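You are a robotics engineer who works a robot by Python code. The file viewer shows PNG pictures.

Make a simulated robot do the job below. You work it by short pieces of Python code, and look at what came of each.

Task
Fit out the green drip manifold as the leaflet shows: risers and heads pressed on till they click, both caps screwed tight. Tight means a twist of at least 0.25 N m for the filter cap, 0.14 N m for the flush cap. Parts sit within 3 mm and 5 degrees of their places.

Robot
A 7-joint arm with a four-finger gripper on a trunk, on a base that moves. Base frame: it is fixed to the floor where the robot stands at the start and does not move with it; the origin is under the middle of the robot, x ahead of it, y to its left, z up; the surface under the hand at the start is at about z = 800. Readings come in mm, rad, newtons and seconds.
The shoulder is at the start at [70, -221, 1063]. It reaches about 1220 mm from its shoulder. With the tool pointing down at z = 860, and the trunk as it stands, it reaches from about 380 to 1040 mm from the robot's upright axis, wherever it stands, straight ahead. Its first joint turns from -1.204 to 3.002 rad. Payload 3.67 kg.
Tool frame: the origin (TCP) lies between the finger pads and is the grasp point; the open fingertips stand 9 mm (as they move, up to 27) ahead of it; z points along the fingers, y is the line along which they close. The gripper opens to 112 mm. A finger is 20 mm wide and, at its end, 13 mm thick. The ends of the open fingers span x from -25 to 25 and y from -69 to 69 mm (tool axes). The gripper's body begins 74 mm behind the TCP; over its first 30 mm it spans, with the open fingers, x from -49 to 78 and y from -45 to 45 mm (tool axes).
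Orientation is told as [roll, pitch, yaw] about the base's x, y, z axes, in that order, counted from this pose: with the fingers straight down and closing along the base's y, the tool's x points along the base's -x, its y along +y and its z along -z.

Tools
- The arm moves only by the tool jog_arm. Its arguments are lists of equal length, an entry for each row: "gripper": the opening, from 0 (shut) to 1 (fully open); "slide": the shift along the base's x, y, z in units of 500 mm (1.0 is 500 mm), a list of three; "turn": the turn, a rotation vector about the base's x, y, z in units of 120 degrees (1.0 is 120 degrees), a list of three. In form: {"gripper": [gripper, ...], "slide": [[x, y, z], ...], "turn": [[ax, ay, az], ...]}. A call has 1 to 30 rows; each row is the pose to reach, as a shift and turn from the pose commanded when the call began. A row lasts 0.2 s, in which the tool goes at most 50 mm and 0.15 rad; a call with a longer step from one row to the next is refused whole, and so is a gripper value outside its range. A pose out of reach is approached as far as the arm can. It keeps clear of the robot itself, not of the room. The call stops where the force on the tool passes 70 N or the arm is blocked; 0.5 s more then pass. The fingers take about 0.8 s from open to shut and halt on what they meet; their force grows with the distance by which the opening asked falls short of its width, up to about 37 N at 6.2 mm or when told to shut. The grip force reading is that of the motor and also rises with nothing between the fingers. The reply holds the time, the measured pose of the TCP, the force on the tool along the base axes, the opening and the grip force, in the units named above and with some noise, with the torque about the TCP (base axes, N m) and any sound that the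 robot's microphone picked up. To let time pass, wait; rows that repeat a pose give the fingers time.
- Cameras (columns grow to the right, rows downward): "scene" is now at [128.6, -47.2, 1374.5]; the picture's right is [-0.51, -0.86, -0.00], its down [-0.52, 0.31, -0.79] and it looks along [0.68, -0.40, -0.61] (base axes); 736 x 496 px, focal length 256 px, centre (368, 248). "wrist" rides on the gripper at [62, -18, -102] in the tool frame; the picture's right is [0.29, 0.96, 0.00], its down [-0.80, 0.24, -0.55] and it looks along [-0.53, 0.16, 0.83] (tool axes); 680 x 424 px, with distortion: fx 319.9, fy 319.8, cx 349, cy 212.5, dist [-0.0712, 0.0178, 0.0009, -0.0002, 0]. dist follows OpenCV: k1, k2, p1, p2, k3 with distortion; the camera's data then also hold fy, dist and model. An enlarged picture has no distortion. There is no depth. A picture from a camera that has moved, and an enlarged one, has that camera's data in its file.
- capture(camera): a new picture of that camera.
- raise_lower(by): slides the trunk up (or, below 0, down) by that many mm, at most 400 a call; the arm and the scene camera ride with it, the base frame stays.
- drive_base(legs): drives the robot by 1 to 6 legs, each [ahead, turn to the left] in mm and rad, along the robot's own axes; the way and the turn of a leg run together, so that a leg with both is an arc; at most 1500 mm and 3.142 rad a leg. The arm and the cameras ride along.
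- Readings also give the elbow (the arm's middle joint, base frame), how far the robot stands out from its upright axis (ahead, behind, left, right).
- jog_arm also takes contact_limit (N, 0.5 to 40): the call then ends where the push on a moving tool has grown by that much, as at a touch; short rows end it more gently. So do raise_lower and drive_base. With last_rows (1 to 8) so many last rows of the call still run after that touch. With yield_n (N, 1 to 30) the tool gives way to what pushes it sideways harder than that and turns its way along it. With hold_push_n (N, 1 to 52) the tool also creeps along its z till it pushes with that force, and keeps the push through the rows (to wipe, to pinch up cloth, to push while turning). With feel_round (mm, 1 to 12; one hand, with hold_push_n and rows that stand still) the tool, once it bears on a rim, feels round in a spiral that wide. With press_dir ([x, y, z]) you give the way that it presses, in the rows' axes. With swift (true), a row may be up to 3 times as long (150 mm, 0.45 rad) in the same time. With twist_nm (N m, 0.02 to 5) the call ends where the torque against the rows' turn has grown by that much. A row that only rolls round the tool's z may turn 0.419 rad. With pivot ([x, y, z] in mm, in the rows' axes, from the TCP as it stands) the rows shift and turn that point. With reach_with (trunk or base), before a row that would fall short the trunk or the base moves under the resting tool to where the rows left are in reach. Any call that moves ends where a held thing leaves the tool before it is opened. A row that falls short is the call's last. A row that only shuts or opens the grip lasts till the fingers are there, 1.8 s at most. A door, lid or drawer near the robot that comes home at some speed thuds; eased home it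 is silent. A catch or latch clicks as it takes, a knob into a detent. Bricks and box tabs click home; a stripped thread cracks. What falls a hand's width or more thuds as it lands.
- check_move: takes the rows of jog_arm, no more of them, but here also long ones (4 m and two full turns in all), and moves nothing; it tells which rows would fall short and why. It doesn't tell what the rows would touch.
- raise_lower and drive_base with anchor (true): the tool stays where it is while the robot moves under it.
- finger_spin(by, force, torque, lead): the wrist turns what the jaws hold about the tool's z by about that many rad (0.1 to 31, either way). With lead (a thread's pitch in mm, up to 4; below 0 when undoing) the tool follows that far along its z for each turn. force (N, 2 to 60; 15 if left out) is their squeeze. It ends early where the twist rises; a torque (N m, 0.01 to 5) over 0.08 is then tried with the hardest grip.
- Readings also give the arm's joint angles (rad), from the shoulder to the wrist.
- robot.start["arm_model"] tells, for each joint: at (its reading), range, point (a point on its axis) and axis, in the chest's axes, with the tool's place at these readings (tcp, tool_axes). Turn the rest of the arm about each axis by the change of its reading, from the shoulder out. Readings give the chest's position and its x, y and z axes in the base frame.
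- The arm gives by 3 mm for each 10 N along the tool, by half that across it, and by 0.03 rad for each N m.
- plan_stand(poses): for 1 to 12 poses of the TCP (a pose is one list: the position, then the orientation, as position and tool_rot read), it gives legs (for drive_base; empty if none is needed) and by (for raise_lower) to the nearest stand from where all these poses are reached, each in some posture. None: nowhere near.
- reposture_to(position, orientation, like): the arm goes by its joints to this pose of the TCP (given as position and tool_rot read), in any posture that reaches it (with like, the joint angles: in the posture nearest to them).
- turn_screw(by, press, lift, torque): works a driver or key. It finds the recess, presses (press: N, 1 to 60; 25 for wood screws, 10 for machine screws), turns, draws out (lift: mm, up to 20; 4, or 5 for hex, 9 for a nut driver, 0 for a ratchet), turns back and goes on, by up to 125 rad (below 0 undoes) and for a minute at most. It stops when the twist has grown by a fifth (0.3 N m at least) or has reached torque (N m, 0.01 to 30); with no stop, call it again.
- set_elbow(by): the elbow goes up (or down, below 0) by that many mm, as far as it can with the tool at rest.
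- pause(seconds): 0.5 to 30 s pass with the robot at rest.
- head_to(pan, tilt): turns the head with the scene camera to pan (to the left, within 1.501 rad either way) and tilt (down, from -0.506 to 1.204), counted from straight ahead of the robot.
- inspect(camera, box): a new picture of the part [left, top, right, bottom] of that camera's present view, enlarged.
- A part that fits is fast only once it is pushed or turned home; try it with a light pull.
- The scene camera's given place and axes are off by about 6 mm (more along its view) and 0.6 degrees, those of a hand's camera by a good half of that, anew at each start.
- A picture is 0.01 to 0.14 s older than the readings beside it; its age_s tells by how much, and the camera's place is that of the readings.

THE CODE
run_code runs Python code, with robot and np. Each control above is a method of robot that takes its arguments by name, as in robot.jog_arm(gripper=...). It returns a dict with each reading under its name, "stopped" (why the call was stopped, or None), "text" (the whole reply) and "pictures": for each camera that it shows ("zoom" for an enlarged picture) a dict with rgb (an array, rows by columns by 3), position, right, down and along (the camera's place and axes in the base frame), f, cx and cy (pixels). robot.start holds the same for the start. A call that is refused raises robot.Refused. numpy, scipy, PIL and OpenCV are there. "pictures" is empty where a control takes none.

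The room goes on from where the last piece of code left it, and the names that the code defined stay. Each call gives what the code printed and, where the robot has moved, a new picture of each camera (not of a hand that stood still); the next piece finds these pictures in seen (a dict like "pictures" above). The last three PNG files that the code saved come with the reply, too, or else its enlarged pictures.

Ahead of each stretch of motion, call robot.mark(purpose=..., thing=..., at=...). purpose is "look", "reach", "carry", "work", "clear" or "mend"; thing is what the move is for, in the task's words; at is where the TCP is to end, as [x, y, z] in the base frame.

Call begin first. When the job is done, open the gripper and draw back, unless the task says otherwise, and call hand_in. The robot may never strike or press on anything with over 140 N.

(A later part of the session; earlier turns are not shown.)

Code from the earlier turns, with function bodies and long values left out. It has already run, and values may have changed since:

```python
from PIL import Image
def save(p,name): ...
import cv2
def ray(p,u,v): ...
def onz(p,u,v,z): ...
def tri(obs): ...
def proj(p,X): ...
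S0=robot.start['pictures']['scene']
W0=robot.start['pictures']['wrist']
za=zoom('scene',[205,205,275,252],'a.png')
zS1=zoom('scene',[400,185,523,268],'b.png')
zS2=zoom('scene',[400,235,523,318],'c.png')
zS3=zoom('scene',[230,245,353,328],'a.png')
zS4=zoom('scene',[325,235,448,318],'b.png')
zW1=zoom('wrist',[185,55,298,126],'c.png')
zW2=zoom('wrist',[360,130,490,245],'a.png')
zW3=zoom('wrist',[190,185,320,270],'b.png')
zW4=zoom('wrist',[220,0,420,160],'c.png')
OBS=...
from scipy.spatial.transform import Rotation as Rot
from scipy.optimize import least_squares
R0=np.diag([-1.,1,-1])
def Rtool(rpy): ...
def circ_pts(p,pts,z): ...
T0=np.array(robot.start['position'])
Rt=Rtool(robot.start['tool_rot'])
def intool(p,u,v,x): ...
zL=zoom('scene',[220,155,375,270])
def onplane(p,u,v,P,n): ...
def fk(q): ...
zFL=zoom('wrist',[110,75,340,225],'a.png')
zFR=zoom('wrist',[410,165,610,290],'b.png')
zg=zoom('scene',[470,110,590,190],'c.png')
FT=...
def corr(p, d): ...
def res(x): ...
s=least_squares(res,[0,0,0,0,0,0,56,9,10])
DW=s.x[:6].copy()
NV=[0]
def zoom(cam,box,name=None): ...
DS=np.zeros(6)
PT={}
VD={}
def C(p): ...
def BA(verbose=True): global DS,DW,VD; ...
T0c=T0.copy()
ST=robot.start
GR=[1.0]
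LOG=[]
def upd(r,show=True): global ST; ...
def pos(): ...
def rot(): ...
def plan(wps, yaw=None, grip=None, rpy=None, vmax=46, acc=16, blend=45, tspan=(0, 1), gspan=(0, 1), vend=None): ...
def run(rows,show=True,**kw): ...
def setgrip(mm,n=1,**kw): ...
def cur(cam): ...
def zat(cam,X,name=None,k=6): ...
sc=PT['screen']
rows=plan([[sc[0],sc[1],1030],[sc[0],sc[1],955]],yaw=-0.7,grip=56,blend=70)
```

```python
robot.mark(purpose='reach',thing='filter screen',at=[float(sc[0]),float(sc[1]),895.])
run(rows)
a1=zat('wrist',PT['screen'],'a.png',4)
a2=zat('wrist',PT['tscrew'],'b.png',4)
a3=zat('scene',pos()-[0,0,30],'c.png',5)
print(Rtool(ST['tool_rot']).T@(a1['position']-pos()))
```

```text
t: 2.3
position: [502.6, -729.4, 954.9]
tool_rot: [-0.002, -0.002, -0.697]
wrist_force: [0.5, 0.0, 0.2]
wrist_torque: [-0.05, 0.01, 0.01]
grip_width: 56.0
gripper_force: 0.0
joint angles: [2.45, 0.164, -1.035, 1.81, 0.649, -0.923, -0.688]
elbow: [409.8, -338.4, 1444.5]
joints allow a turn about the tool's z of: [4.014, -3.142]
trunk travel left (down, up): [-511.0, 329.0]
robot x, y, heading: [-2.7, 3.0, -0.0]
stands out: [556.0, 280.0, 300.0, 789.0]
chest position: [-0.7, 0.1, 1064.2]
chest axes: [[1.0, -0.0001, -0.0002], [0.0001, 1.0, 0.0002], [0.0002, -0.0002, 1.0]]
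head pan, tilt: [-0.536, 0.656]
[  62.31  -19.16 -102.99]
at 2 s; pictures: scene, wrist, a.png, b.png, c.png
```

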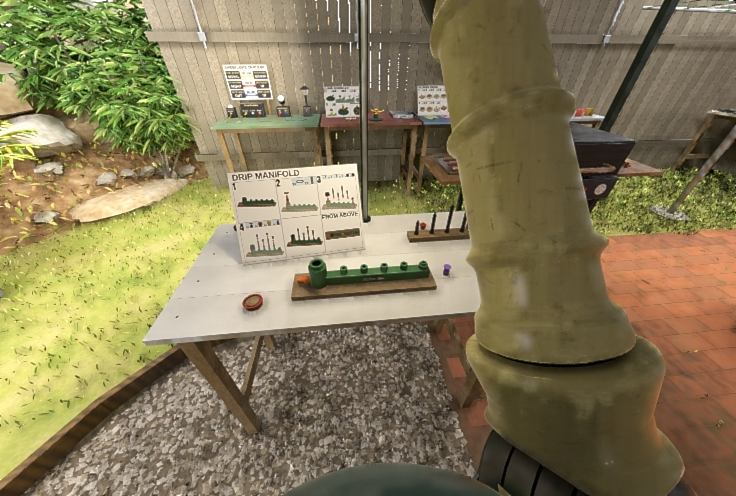

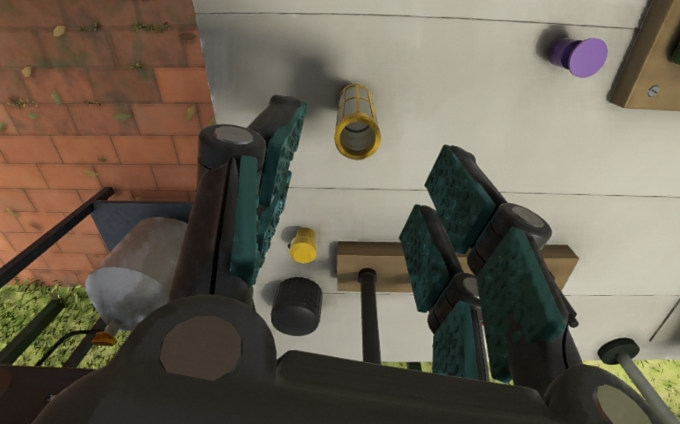

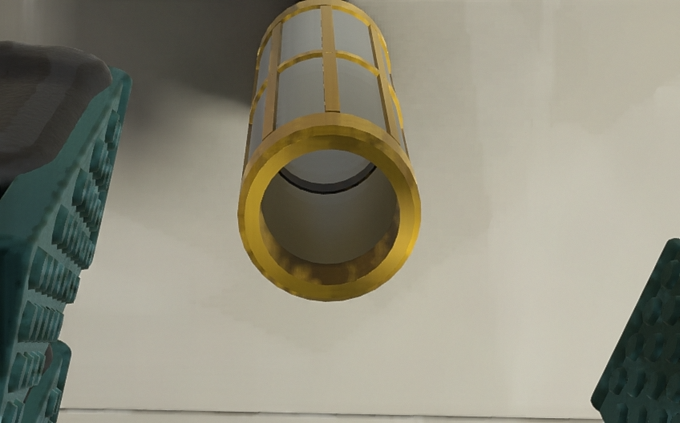

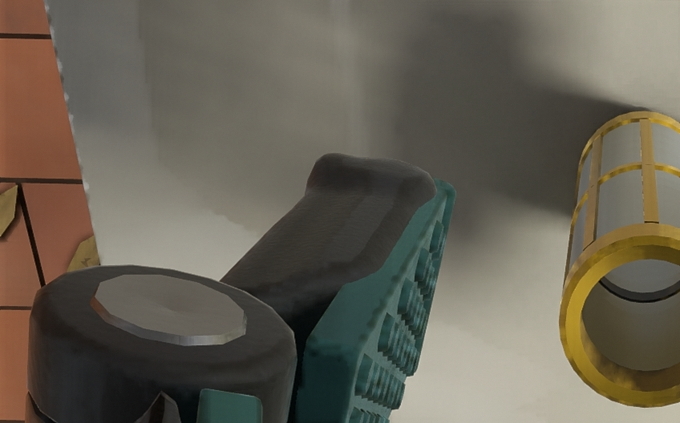

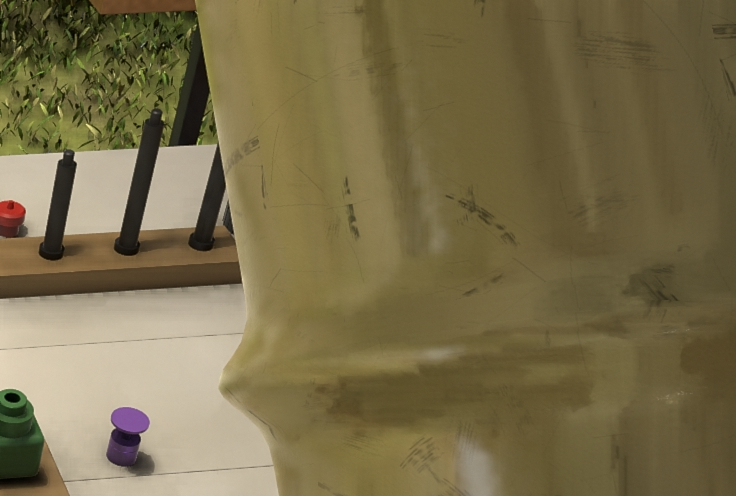

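```python
a2=zoom('wrist',[530,20,680,115],'a.png')
a3=zoom('wrist',[240,215,440,340],'b.png')
a4=zoom('wrist',[380,135,600,300],'c.png')
```

```text
at 2 s; pictures: a.png, b.png, c.png
```

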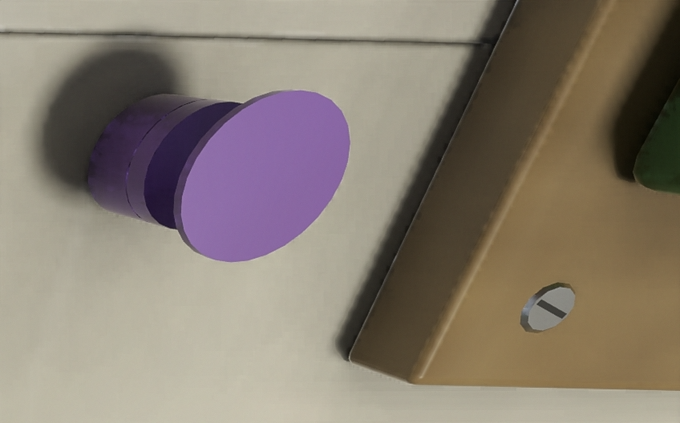

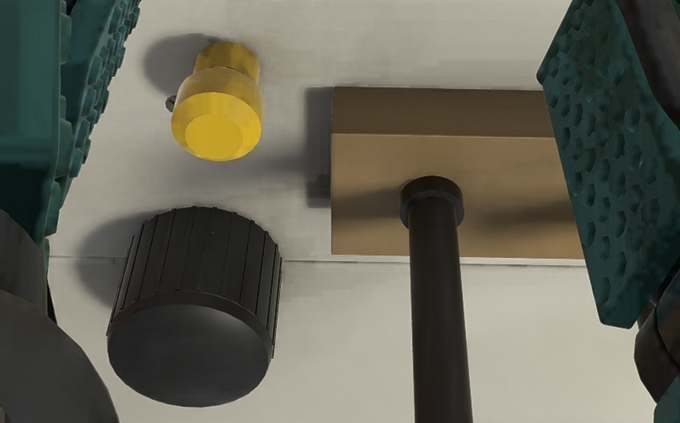

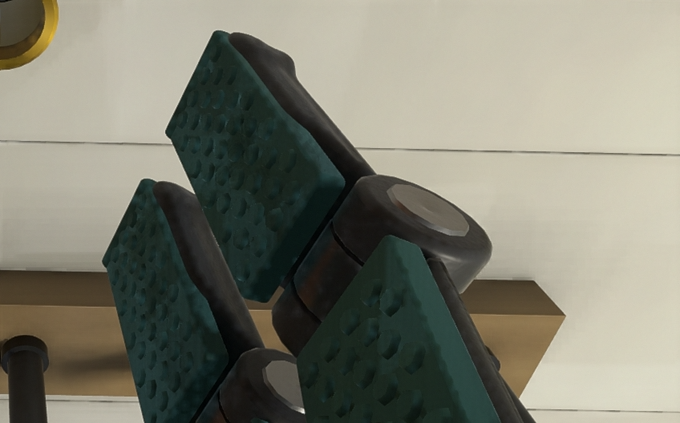

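```python
from scipy.ndimage import map_coordinates,gaussian_filter
def cpts(X,r,th): return np.stack([X[0]+r*np.cos(th),X[1]+r*np.sin(th),np.full(len(th),X[2])],1)
def fitc(p,X,D,win=5,uv=None):
    q=C(p);X=np.array(X,float);r=D/2
    if uv is not None: X=onz(q,*uv,X[2])
    im=gaussian_filter(np.sqrt(p['rgb'].astype(float)+4),(0.8,0.8,0));th=np.linspace(0,2*np.pi,90,endpoint=False)
    H,W=im.shape[:2]
    for w in (win,max(2.5,win/2),2):
        a=proj(q,cpts(X,r,th));t=np.roll(a,-1,0)-np.roll(a,1,0);n=np.stack([t[:,1],-t[:,0]],1);n/=np.linalg.norm(n,axis=1)[:,None]
        s=np.arange(-w,w+.01,.25);S=a[:,None]+n[:,None]*s[None,:,None]
        V=np.stack([map_coordinates(im[...,c],[S[...,1]-.5,S[...,0]-.5],order=3,mode='nearest',prefilter=False) for c in range(3)],-1)
        G=np.linalg.norm(np.gradient(V,axis=1),axis=2);j=G.argmax(1);g=G.max(1);E=S[np.arange(len(th)),j]
        ok=(j>0)&(j<len(s)-1)&(E[:,0]>2)&(E[:,0]<W-2)&(E[:,1]>2)&(E[:,1]<H-2)
        P=np.array([onz(q,u,v,X[2])[:2] for u,v in E[ok]]);wt=np.minimum(g[ok]/np.median(g[ok]),1.3)
        px=np.linalg.norm(X-q['position'])/q['f']
        so=least_squares(lambda x:wt*(np.linalg.norm(P-x[:2],axis=1)-x[2])/px,[X[0],X[1],r],loss='cauchy',f_scale=.7)
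        X[:2]=so.x[:2];r=so.x[2]
    c=proj(q,X)[0];p.setdefault('ov',[]).append(proj(q,cpts(X,r,th[::3])))
    print('  circle',X,'D %.2f'%(2*r),'px',c,'n',ok.sum(),'med %.2f'%np.median(abs(so.fun)))
    fitc.X=X.copy();fitc.D=2*r
    return (p,c[0],c[1])
def show(p,name,extra=()):
    im=cv2.resize(np.ascontiguousarray(p['rgb']).astype(np.uint8),None,fx=1.5,fy=1.5,interpolation=cv2.INTER_CUBIC)
    for a in list(p.get('ov',[]))+[proj(C(p),e) for e in extra]:
        for u,v in a: cv2.circle(im,(int(round((u*1.5-.5)*16)),int(round((v*1.5-.5)*16))),14,(0,255,255),-1,cv2.LINE_AA,4)
    Image.fromarray(im).save(name)
TH=np.linspace(0,2*np.pi,30,endpoint=False)
OBS['screen']=[fitc(zS2,PT['screen'],26,4),fitc(zW1,PT['screen'],26,4),fitc(a1,PT['screen'],26,5,(329.5,213))]
OBS['purple']=[fitc(zS2,PT['purple'],24,3),fitc(zW2,PT['purple'],24,3),fitc(a2,PT['purple'],24,5,(265,176))]
OBS['screwBR']=[(zW2,143,169),(a2,552,309)]
OBS['rackc'].append((a4,566,316))
OBS['rackd']=[(zS1,429,296),(a3,332,133)]
OBS['yellow']=[(zS1,484.5,289),(a3,214,137)]
BA()
show(a1,'a.png');show(a2,'b.png');show(zS2,'c.png')
def tool_ray(p,u,v):
    o,d=ray(C(p),u,v);R=Rtool(ST['tool_rot']);return R.T@(o-pos()),R.T@d
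for u,v,x in [(215,29,25),(165,133,5),(142,178,-5),(102,263,-25)]:
    o,d=tool_ray(a4,u,v);print(x,o+d*(28.4-o[1])/d[1])
```

```text
circle [ 502.71 -727.1   881.12] D 24.85 px [543.5   50.04] n 79 med 0.41
  circle [ 503.6  -728.07  881.12] D 25.95 px [280.41 291.51] n 89 med 0.01
  circle [ 503.26 -729.4   881.12] D 26.21 px [329.36 216.92] n 89 med 0.07
  circle [ 527.88 -574.22  830.19] D 25.41 px [284.26 189.62] n 88 med 0.67
  circle [ 528.55 -574.52  830.19] D 24.36 px [53.21 46.11] n 90 med 0.20
  circle [ 528.66 -574.03  830.19] D 24.42 px [264.29 179.12] n 88 med 0.13
screwFR [ 508.65 -493.47  820.13] [0.1, 0.1]
flush [ 548.95 -492.    872.99] [0.5, 0.4]
p4 [ 574.2  -437.41  872.47] [0.3, 0.2]
p3 [ 598.58 -383.2   872.3 ] [0.0, 0.0]
purple [ 526.99 -577.01  834.05] [0.6, 0.3, 0.1]
tscrew [ 484.98 -788.72  803.27] [0.3, 0.1]
screen [ 501.95 -729.02  884.69] [0.2, 0.7, 0.5]
blue [ 381.83 -679.94  840.07] [0.2, 0.2]
r1 [ 731.93 -619.33  881.81] [0.5, 0.3]
r2 [ 707.47 -673.8   911.48] [0.2, 0.1]
r3 [ 682.68 -728.18  941.71] [0.3, 0.1]
rackc [ 723.1  -581.71  821.54] [2.1, 1.8, 0.5]
rackb [ 766.3  -602.43  822.98] [0.4, 0.2]
screwBR [ 574.33 -522.94  819.8 ] [0.3, 0.1]
rackd [ 621.8  -798.73  823.49] [0.8, 0.3]
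yellow [ 604.79 -826.68  830.24] [0.7, 0.3]
DW [-3.06 -0.89  4.53] [ 0.19 -0.35 -0.03] DS [-0.86 -1.53  7.69] [ 0.14  0.19 -0.24] [56.36  8.62  9.95] cost 7.551011406865043
25 [24.88 28.4  24.34]
5 [ 4.73 28.4  24.26]
-5 [-5.44 28.4  24.82]
-25 [-25.84  28.4   24.38]
at 2 s; pictures: a.png, b.png, c.png
```

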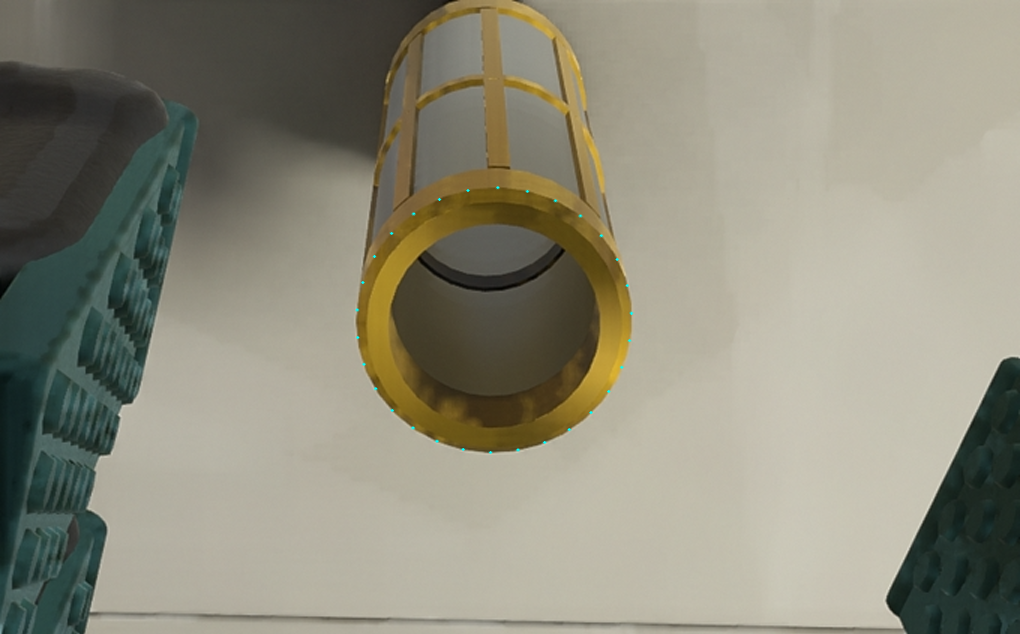

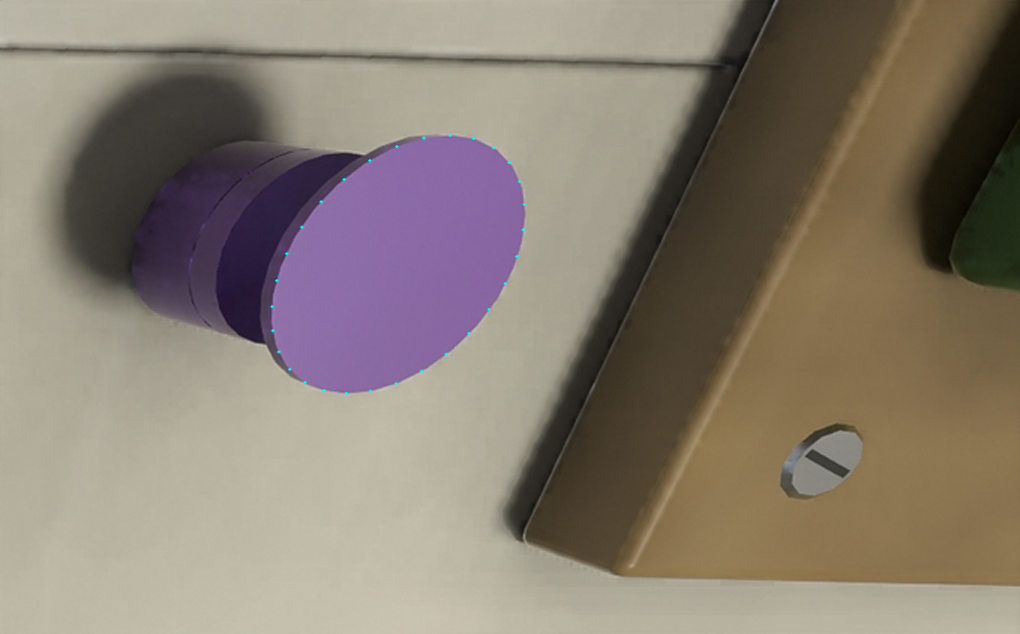

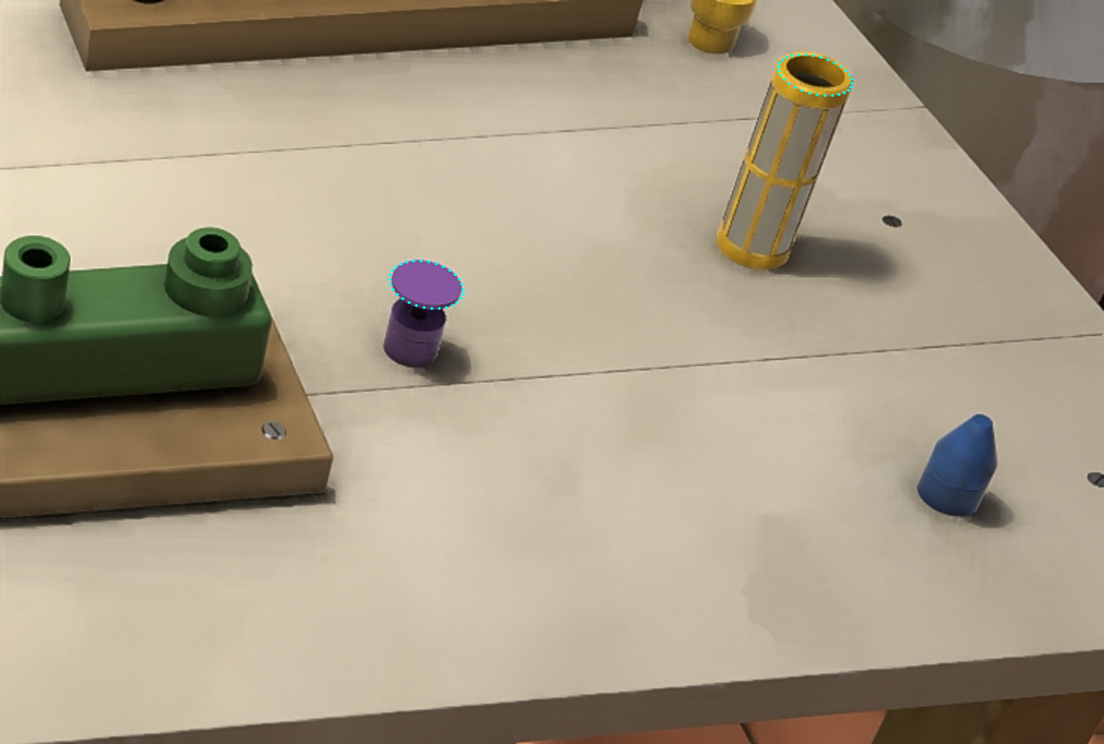

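```python
sc=PT['screen']
run(plan([[sc[0],sc[1],897.7]],yaw=-0.7,grip=38,acc=12))
b1=zat('wrist',PT['screen'],'a.png',3.5)
ob=fitc(b1,PT['screen'],25.7,5);show(b1,'a.png')
print(Rtool(ST['tool_rot']).T@(b1['position']-pos()),Rtool(ST['tool_rot']).T@(fitc.X-pos()))
```

```text
t: 4.5
position: [503.2, -726.3, 898.3]
tool_rot: [-0.002, -0.002, -0.697]
wrist_force: [0.1, -0.4, -0.3]
wrist_torque: [0.01, 0.02, -0.02]
grip_width: 37.9
gripper_force: 0.1
joint angles: [2.409, 0.211, -0.981, 1.834, 0.688, -0.831, -0.714]
elbow: [419.8, -361.1, 1422.0]
joints allow a turn about the tool's z of: [4.014, -3.316]
trunk travel left (down, up): [-511.0, 329.0]
robot x, y, heading: [-2.7, 3.0, -0.0]
stands out: [555.0, 280.0, 300.0, 787.0]
chest position: [-0.8, -0.1, 1064.6]
chest axes: [[1.0, 0.0, -0.0001], [0.0, 1.0, 0.0004], [0.0001, -0.0004, 1.0]]
head pan, tilt: [-0.536, 0.656]
  circle [ 501.94 -728.36  884.69] D 25.43 px [343.65 210.09] n 89 med 0.07
[  62.    -19.68 -102.79] [-0.33 -2.36 13.61]
at 4 s; pictures: scene, wrist, a.png
```

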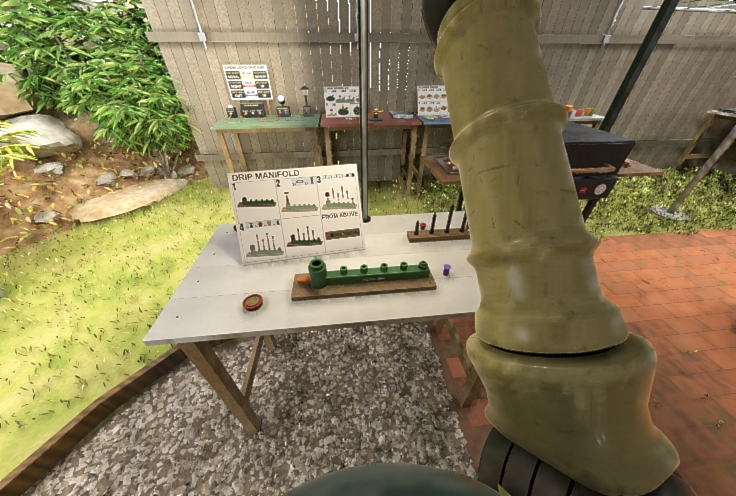

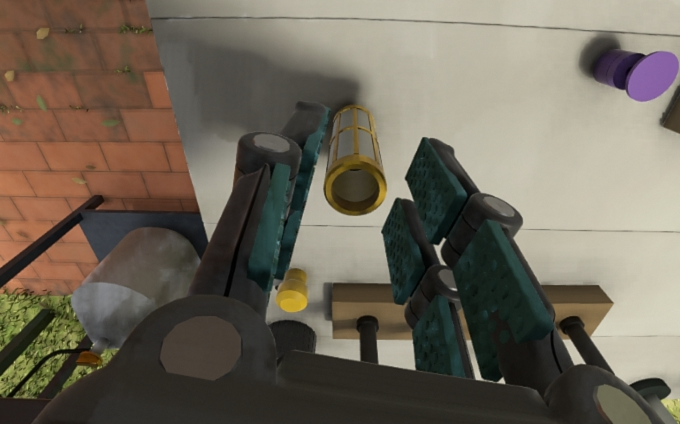

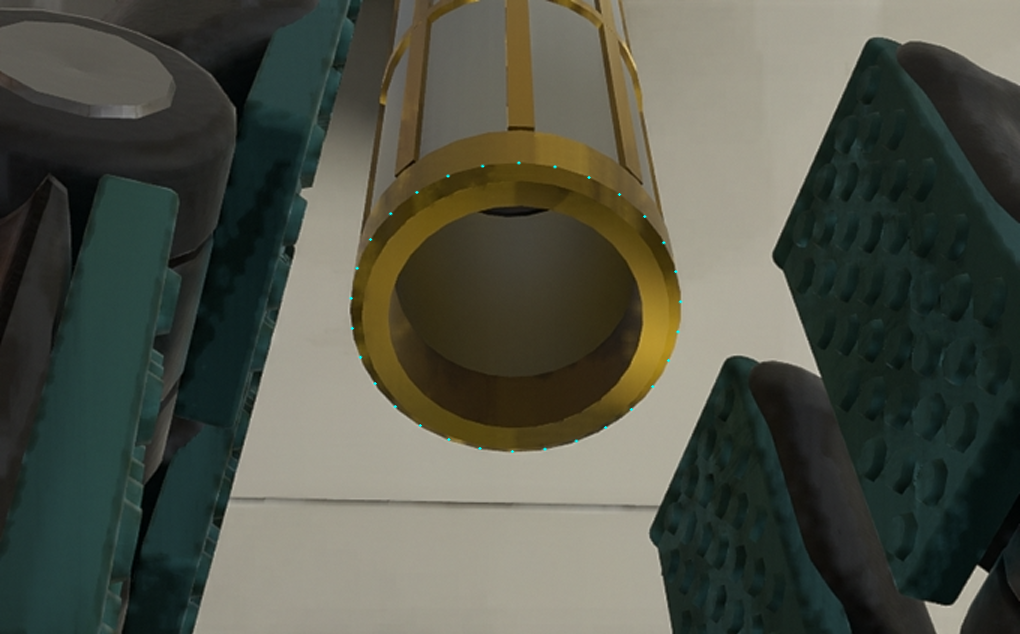

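```python
OBS['screen'].append(ob)
b2=zoom('wrist',[567,40,680,111]);OBS['purple'].append(fitc(b2,PT['purple'],24,8))
CO=np.array([62.2,-19.3,-102.6])
def camM(p):
    M=np.stack([p['right'],p['down'],p['along']],1);U,_,Vt=np.linalg.svd(M);return U@Vt
MC=Rot.from_matrix([Rt.T@camM(W0)]+[Rtool(l['tool_rot']).T@camM(l['wrist']) for l in LOG]).mean().as_matrix()
def tpose(p):
    R=camM(p)@MC.T;return np.asarray(p['position'])-R@CO,R
T0c,Rt=tpose(W0)
BA(False);print(PT['screen'],PT['purple'])
_cache={}
def TP():
    if NV[0] not in _cache: _cache[NV[0]]=tpose(ST['pictures']['wrist'] if 'wrist' in ST.get('pictures',{}) else cur('wrist'))
    return _cache[NV[0]]
def pos(): return TP()[0].copy()
def rot(): return Rot.from_matrix(TP()[1]@R0)
def brief(r):
    skip=('joint angles','elbow','trunk travel','robot x','stands out','chest','head pan','joints allow')
    print(' | '.join(l for l in r['text'].split('\n') if not l.startswith(skip)))
    print('   tcp',pos(),'rpy deg',rot().as_euler('xyz',degrees=True),'q',r.get('joint angles'))
_upd=upd
def upd(r,show=True):
    _upd(r,False)
    if show: brief(r)
    return r
sc=PT['screen'];d=np.r_[(sc-pos())[:2],0];print(d)
run(dict(gripper=[30/112,21/112,21/112],slide=[(d/500).tolist()]*3,turn=[[0,0,0]]*3))
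b1=zat('wrist',PT['screen'],'a.png',3.5)
ob=fitc(b1,PT['screen'],25.7,8);show(b1,'a.png')
print(TP()[1].T@(fitc.X-pos()))
```

```text
circle [ 527.16 -577.58  834.05] D 23.70 px [512.58 219.04] n 88 med 0.16
Traceback (most recent call last):
  File "code17", line 7, in <module>
    MC=Rot.from_matrix([Rt.T@camM(W0)]+[Rtool(l['tool_rot']).T@camM(l['wrist']) for l in LOG]).mean().as_matrix()
                                                                    ~^^^^^^^^^
KeyError: 'wrist'
at 4 s; pictures: 049_zoom.png
```

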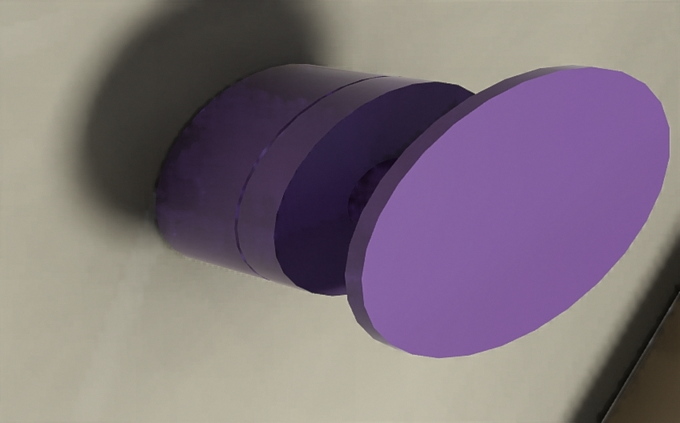

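```python
Ms=Rot.from_matrix([Rt.T@camM(W0),Rtool(LOG[0]['tool_rot']).T@camM(a1),Rtool(LOG[1]['tool_rot']).T@camM(b1)])
print((Ms*Ms.mean().inv()).as_rotvec()*1000)
MC=Ms.mean().as_matrix()
def tpose(p):
    R=camM(p)@MC.T;return np.asarray(p['position'])-R@CO,R
T0c,Rt=tpose(W0)
BA(False);print(PT['screen'],PT['purple'])
_cache={}
def TP():
    if NV[0] not in _cache:
        p=cur('wrist');_cache[NV[0]]=tpose(p);LOG[-1]['wrist']={k:v for k,v in p.items() if k!='rgb'}
    return _cache[NV[0]]
def pos(): return TP()[0].copy()
def rot(): return Rot.from_matrix(TP()[1]@R0)
def brief(r):
    skip=('joint angles','elbow','trunk travel','robot x','stands out','chest','head pan','joints allow')
    print(' | '.join(l for l in r['text'].split('\n') if not l.startswith(skip)))
    print('   tcp',pos(),'rpy deg',rot().as_euler('xyz',degrees=True),'q',r.get('joint angles'))
_upd=upd
def upd(r,show=True):
    _upd(r,False)
    if show: brief(r)
    return r
sc=PT['screen'];d=np.r_[(sc-pos())[:2],0];print(d)
assert np.linalg.norm(d)<4
run(dict(gripper=[30/112,21/112],slide=[(d/500).tolist()]*2,turn=[[0,0,0]]*2))
b1=zat('wrist',PT['screen'],'a.png',3.5)
ob=fitc(b1,PT['screen'],25.7,8);show(b1,'a.png')
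print(TP()[1].T@(fitc.X-pos()))
```

```text
[[ 0.25 -0.47 -1.78]
 [-0.08  0.05  1.  ]
 [-0.17  0.42  0.78]]
DW [-3.08 -1.28  4.97] [ 0.12 -0.25 -0.1 ] DS [-1.21  0.63  5.33] [ 0.2   0.05 -0.21] [56.34  8.56  9.95] cost 9.864273911814312
[ 503.15 -728.88  881.94] [ 527.89 -575.82  831.79]
[ 0.09 -2.16  0.  ]
t: 5.2 | position: [501.4, -729.6, 899.9] | tool_rot: [-0.001, 0.0, -0.697] | wrist_force: [-0.3, -0.5, -0.2] | wrist_torque: [-0.06, 0.02, -0.05] | grip_width: 23.1 | gripper_force: 6.7
   tcp [ 503.53 -728.8   898.29] rpy deg [ -0.04   0.   -39.95] q [2.407, 0.216, -0.983, 1.829, 0.684, -0.834, -0.714]
  circle [ 503.97 -729.12  881.94] D 26.16 px [339.13 218.76] n 78 med 0.27
[-0.54  0.05 16.34]
at 5 s; pictures: scene, wrist, a.png
```

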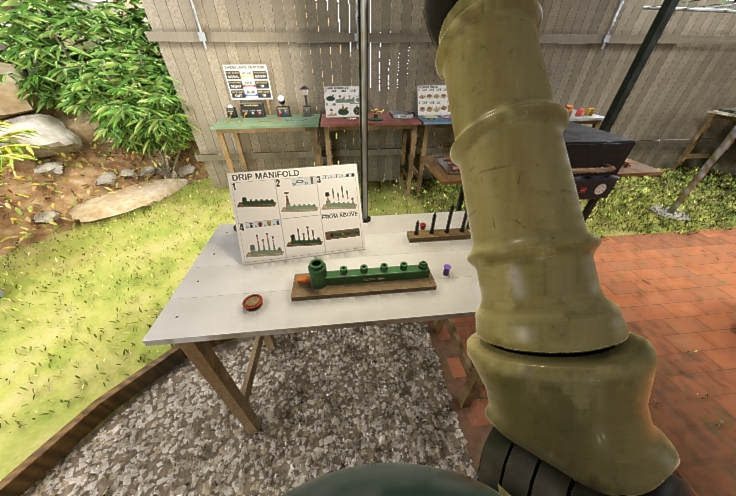

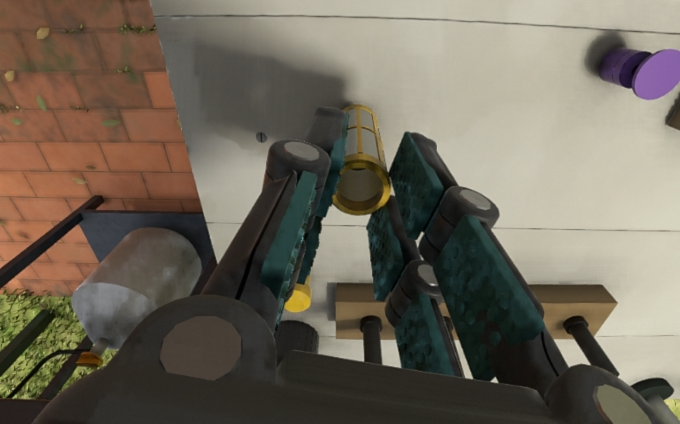

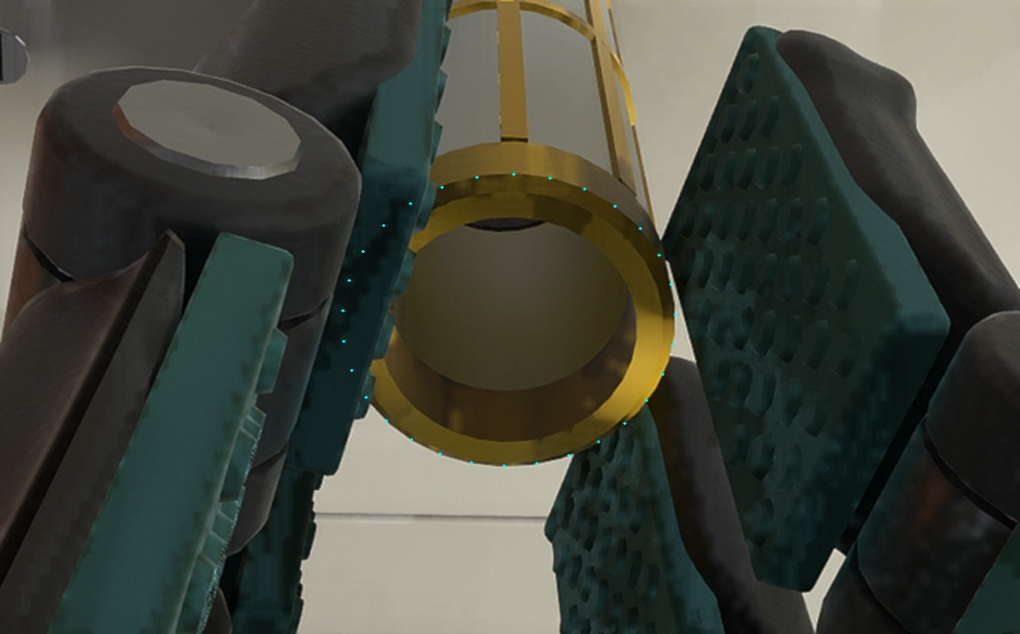

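```python
ee=PT['p3']-PT['flush'];ee[2]=0;ee/=np.linalg.norm(ee);nn=np.array([ee[1],-ee[0],0])
o=fitc(zS3,[678,-203,895],27.5,4,(517.5,108.5))
neck=onplane(C(zS3),o[1],o[2],PT['p4'],nn);print(ee,neck,(neck-PT['flush'])@ee)
OBS['neck']=[o]
p0=pos()
tgt=[neck[0],neck[1],neck[2]+99+40]
robot.mark(purpose='carry',thing='filter screen',at=[float(neck[0]),float(neck[1]),930.])
rows=plan([[p0[0],p0[1],1045],[neck[0]-15,neck[1]-45,1050],tgt],yaw=-0.2,grip=17.8,blend=[80,30])
print(len(rows['gripper']),robot.check_move(**rows)['text'])
run(rows)
c1=zat('wrist',neck,'a.png',3.5)
c2=zat('scene',neck+[0,0,60],'b.png',4)
```

```text
circle [ 680.44 -204.3   895.  ] D 26.18 px [517.62 108.63] n 90 med 0.22
[0.41 0.91 0.  ] [ 680.04 -204.18  895.35] 314.58128738269295
18 every row is in reach
t: 9.9 | position: [678.2, -205.9, 1034.1] | tool_rot: [0.004, 0.006, -0.202] | wrist_force: [0.0, -0.5, 0.1] | wrist_torque: [0.01, 0.02, 0.03] | grip_width: 23.1 | gripper_force: 21.5
   tcp [ 680.55 -205.97 1032.86] rpy deg [  0.16   0.18 -11.51] q [2.768, -0.206, -0.134, 1.906, 0.311, -0.909, -0.045]
at 10 s; pictures: scene, wrist, a.png, b.png
```

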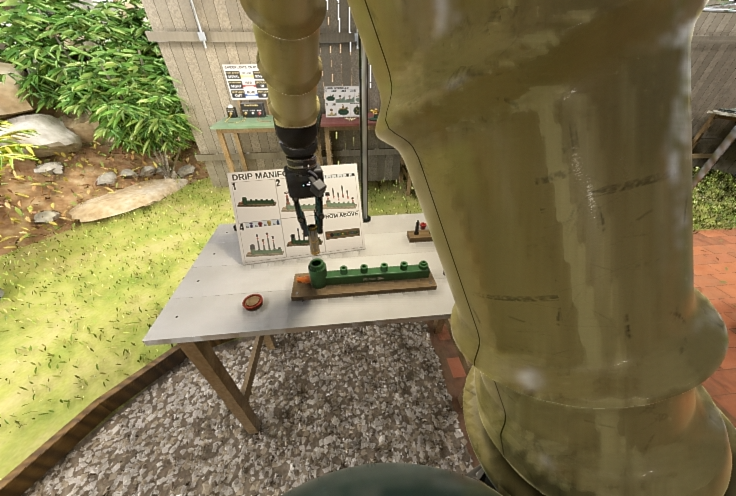

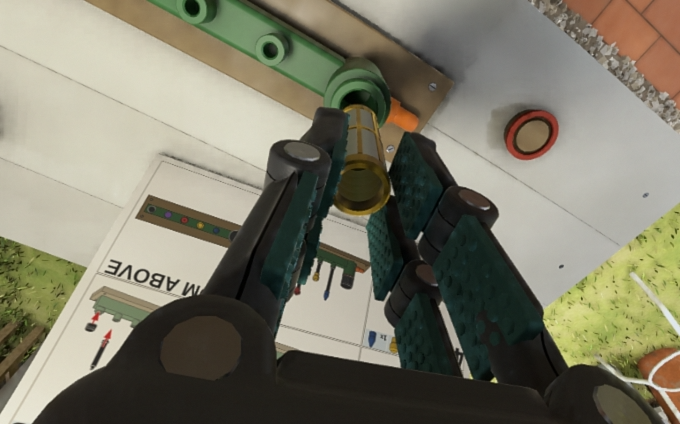

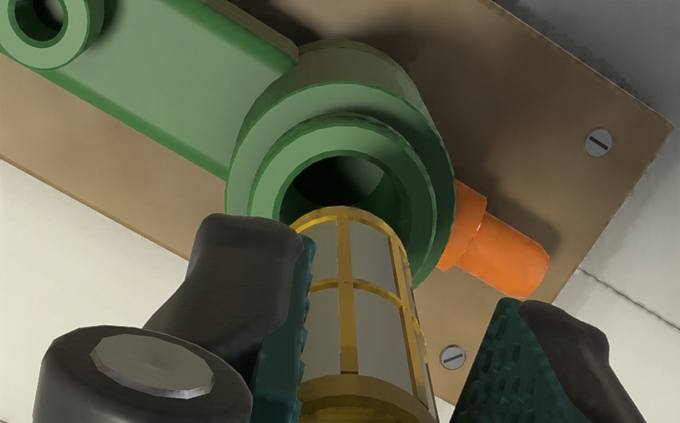

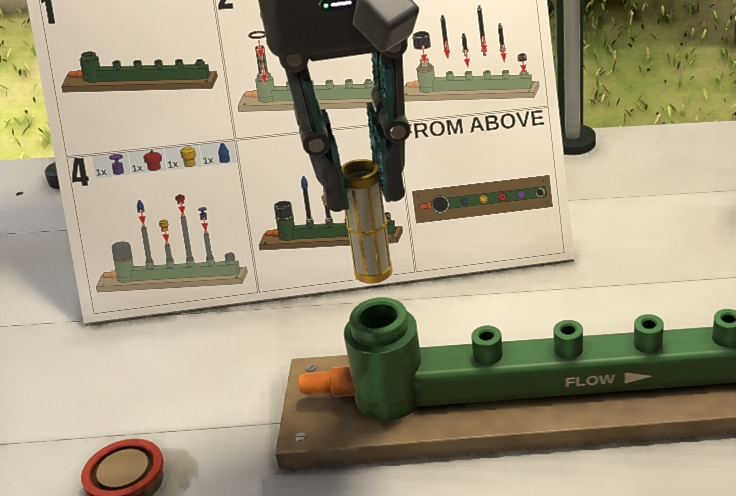

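```python
c3=zoom('wrist',[165,0,305,87],'a.png')
c4=zoom('wrist',[475,98,588,169],'b.png')
c5=zoom('wrist',[300,55,450,160],'c.png')
```

```text
at 10 s; pictures: a.png, b.png, c.png
```

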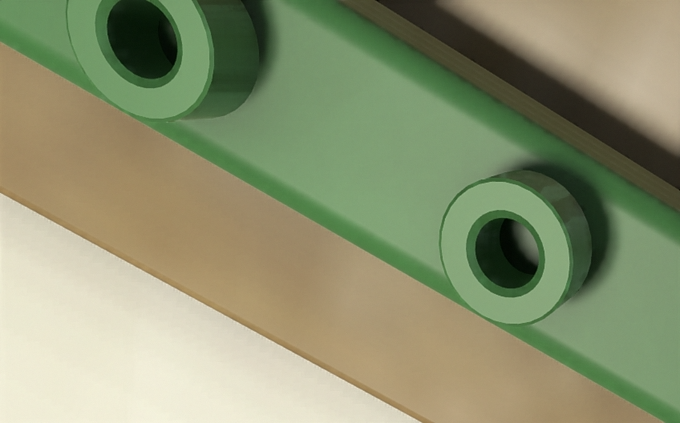

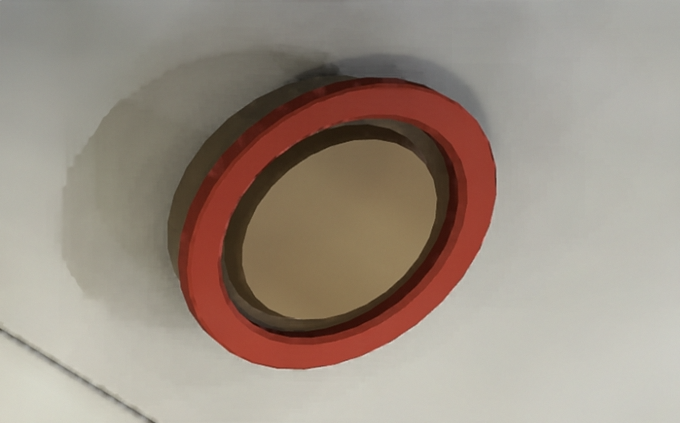

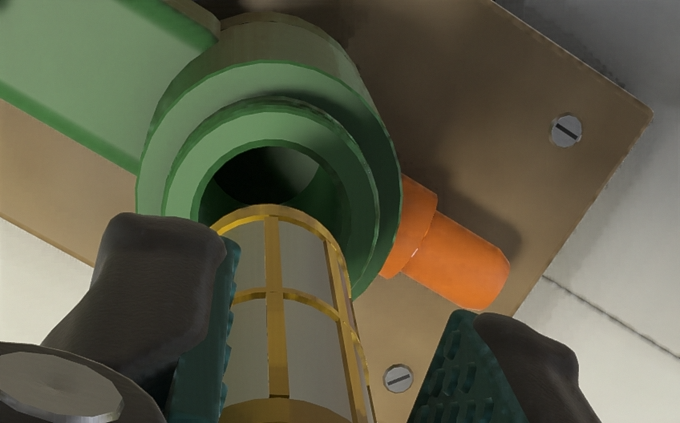

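```python
def arcfit(p,pts,z):
    c,D=circ_pts(C(p),pts,z);X=np.r_[c,z];u=proj(C(p),X)[0];print('  arc',X,'D %.2f'%D,u);arcfit.X=X;arcfit.D=D;return (p,u[0],u[1])
OBS['p1']=[(zS4,112,197),(zS3,679.5,137.5),fitc(c3,[0,0,870],13.5,5,(505.5,253))]
OBS['p2']=[(zS4,233,188.5),fitc(c3,[0,0,870],13.5,5,(140,39))]
OBS['screwFL']=[(zS3,401.5,289),(c5,566,130.5)]
OBS['screwBL']=[(zS3,417,186.5),(c5,398.5,379)]
OBS['boss']=[fitc(zS3,[0,0,817],35,4,(136,335)),fitc(c4,[0,0,817],35,6,(339.5,229))]
o=arcfit(c5,[(199,210),(215,168),(268,140),(322,157),(352,210),(350,245)],895)
OBS['neck']=[OBS['neck'][0],fitc(c5,arcfit.X,arcfit.D,3)]
BA()
for p in (c3,c4,c5,zS3): p['ov']=[]
fitc(c5,PT['neck'],29,3);fitc(c5,PT['neck'],38.5,3)
for dz in (10,12,14): arcfit(c5,[(138,200),(160,120),(215,72),(275,61),(340,85),(385,140),(398,210),(380,270)],PT['neck'][2]-dz)
for dz in (0,1,2): arcfit(c4,[(190,250),(235,160),(330,97),(400,86),(470,118),(495,180),(440,300),(300,367),(215,335)],PT['boss'][2]+dz)
T,R=TP()
show(c5,'a.png',[cpts(T+R@[0,0,z],13,TH) for z in (16,98)])
show(c2,'b.png',[cpts(T+R@[0,0,z],13,TH) for z in (16,98)]+[cpts(PT['neck'],14,TH)])
```

```text
circle [ 650.33 -272.18  870.  ] D 12.94 px [505.62 254.46] n 90 med 0.00
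  circle [ 625.36 -327.02  870.  ] D 12.96 px [139.    38.49] n 68 med 0.00
  circle [708.54 -15.71 817.  ] D 34.12 px [135.16 334.68] n 90 med 0.01
  circle [712.12 -15.96 817.  ] D 33.77 px [338.52 232.01] n 90 med 0.18
  arc [ 681.46 -202.71  895.  ] D 29.17 [275.03 222.46]
  circle [ 681.51 -202.73  895.  ] D 28.57 px [274.9  222.76] n 59 med 0.33
screwFR [ 509.88 -491.72  817.43] [0.1, 0.1]
flush [ 550.3  -490.32  870.75] [0.5, 0.4]
p4 [ 575.64 -435.37  870.37] [0.1, 0.1]
p3 [ 600.12 -380.8   870.34] [0.2, 0.2]
purple [ 528.24 -575.62  831.45] [0.5, 0.4, 0.5, 0.2]
tscrew [ 486.56 -788.79  799.57] [0.4, 0.2]
screen [ 503.39 -728.93  881.51] [0.5, 1.2, 1.5, 0.6]
blue [ 382.5  -679.5   836.82] [0.3, 0.3]
r1 [ 734.59 -618.14  879.57] [0.3, 0.2]
r2 [ 709.97 -673.02  909.29] [0.0, 0.0]
r3 [ 685.03 -727.8   939.56] [0.2, 0.1]
rackc [ 725.75 -580.14  819.38] [2.1, 2.5, 0.8]
rackb [ 769.37 -600.97  820.38] [0.2, 0.1]
screwBR [ 575.61 -521.42  817.8 ] [0.1, 0.1]
rackd [ 625.16 -799.68  819.59] [0.4, 0.2]
yellow [ 608.27 -828.33  825.93] [1.1, 0.5]
neck [ 681.34 -202.81  895.65] [1.3, 0.5]
p1 [ 650.38 -272.16  869.67] [0.3, 0.1, 0.1]
p2 [ 625.33 -326.71  870.21] [0.9, 0.2]
screwFL [ 675.08 -131.17  816.22] [0.3, 0.2]
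screwBL [ 741.08 -161.01  815.77] [0.1, 0.0]
boss [713.3  -13.92 813.88] [0.0, 0.0]
DW [-3.06 -1.42  5.  ] [ 0.07 -0.25 -0.06] DS [-1.1  -0.38  3.64] [ 0.15 -0.02 -0.13] [56.33  8.6   9.95] cost 11.262020515006466
  circle [ 681.35 -202.73  895.65] D 28.47 px [274.93 222.65] n 59 med 0.32
  circle [ 681.67 -203.55  895.65] D 39.16 px [270.33 224.01] n 78 med 0.12
  arc [ 680.84 -203.95  885.65] D 50.62 [267.51 204.94]
  arc [ 681.35 -203.86  883.65] D 51.04 [267.51 204.94]
  arc [ 681.86 -203.76  881.65] D 51.45 [267.51 204.94]
  arc [713.37 -13.69 813.88] D 53.31 [339.53 232.46]
  arc [713.07 -14.33 814.88] D 53.14 [339.53 232.46]
  arc [712.77 -14.97 815.88] D 52.97 [339.53 232.46]
at 10 s; pictures: a.png, b.png
```

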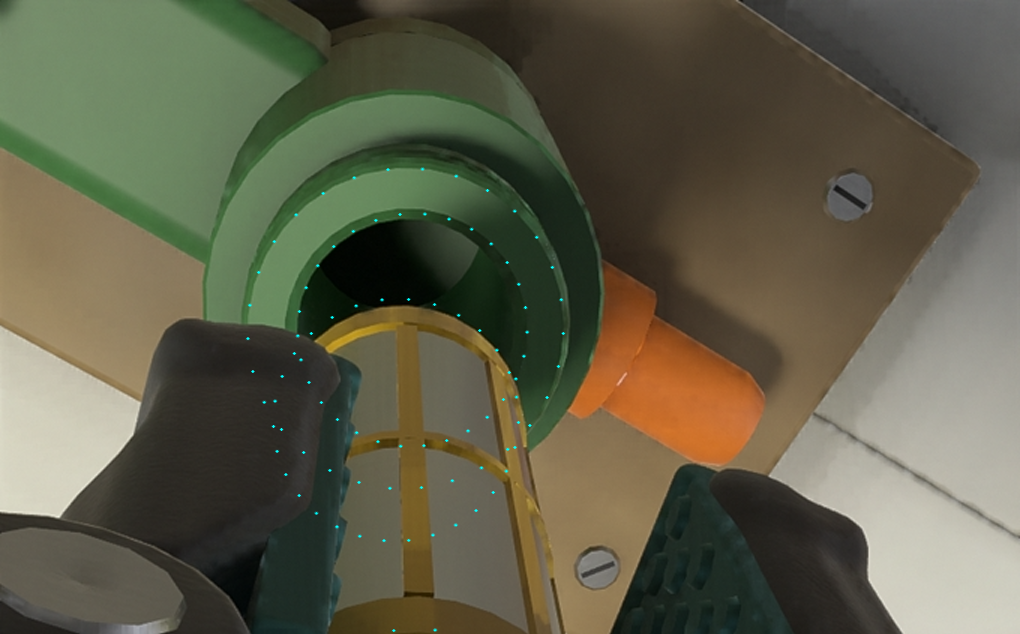

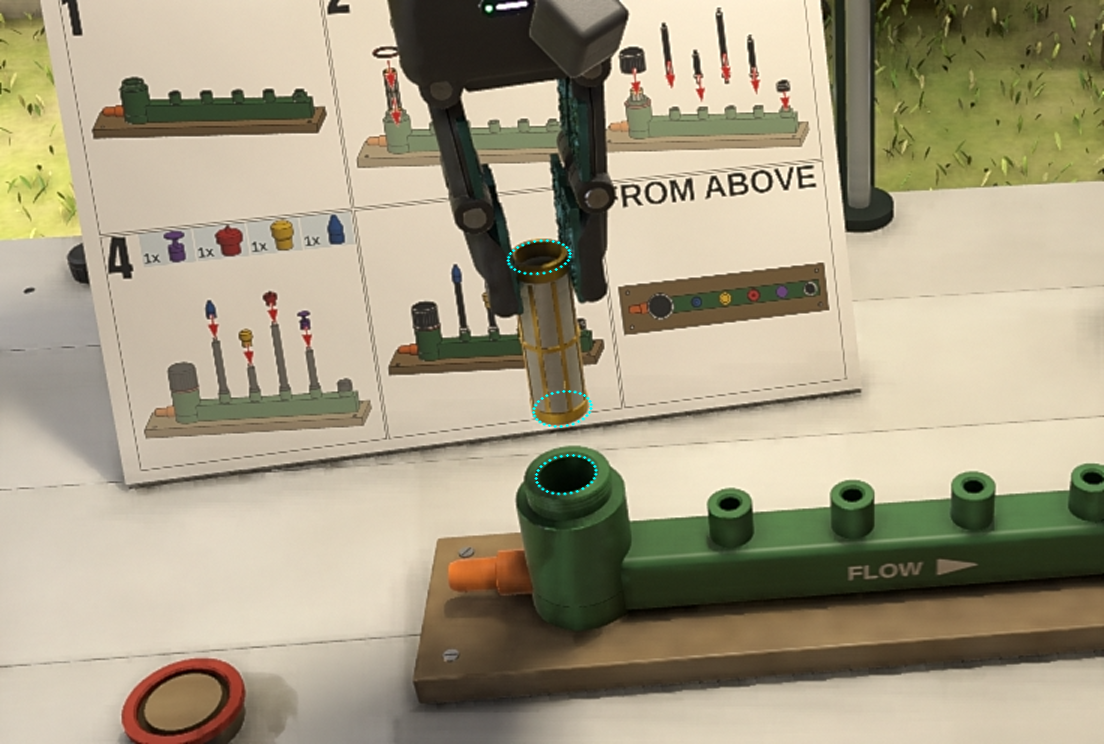

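```python
NECK=np.array([681.6,-203.7,895.6])
aim=NECK[:2]-[0.6,0.1]
run(plan([[aim[0],aim[1],NECK[2]+98+6]],yaw=-0.2,acc=10))
def down(xy,z,step=4.5,limit=6,lead=1,**kw):
    p=pos();d=np.r_[np.asarray(xy)-p[:2],z-p[2]];n=int(min(30,max(2,np.ceil(abs(d[2])/step))))
    sl=[[d[0]*min(1,(i+1)/lead)/500,d[1]*min(1,(i+1)/lead)/500,d[2]*(i+1)/n/500] for i in range(n)]
    return run(dict(gripper=[GR[0]]*n,slide=sl,turn=[[0,0,0]]*n),contact_limit=limit,**kw)
print('err',aim-pos()[:2])
r=down(aim,922,limit=5)
c1=zat('wrist',NECK,'a.png',3.5)
c2=zat('scene',NECK+[0,0,10],'b.png',6)
```

```text
t: 11.2 | position: [677.9, -203.5, 1000.4] | tool_rot: [0.0, -0.004, -0.201] | wrist_force: [0.2, 0.6, -0.4] | wrist_torque: [0.01, -0.01, 0.03] | grip_width: 23.1 | gripper_force: 22.1
   tcp [ 677.76 -202.95 1000.36] rpy deg [ -0.07  -0.17 -11.48] q [2.733, -0.206, -0.122, 1.936, 0.319, -0.838, -0.047]
err [ 3.24 -0.85]
t: 12.3 | position: [682.2, -202.8, 995.7] | tool_rot: [0.0, -0.002, -0.201] | wrist_force: [-0.4, 0.2, 0.0] | wrist_torque: [-0.01, 0.03, 0.01] | grip_width: 23.1 | gripper_force: 21.4 | stopped in row 3: the force on the tool changed by as much as was asked; the commanded pose now lies on the row's line, as far along as the tool got
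   tcp [ 681.61 -202.84  994.95] rpy deg [ -0.03  -0.24 -11.51] q [2.723, -0.202, -0.122, 1.93, 0.319, -0.831, -0.047]
at 12 s; pictures: scene, wrist, a.png, b.png
```

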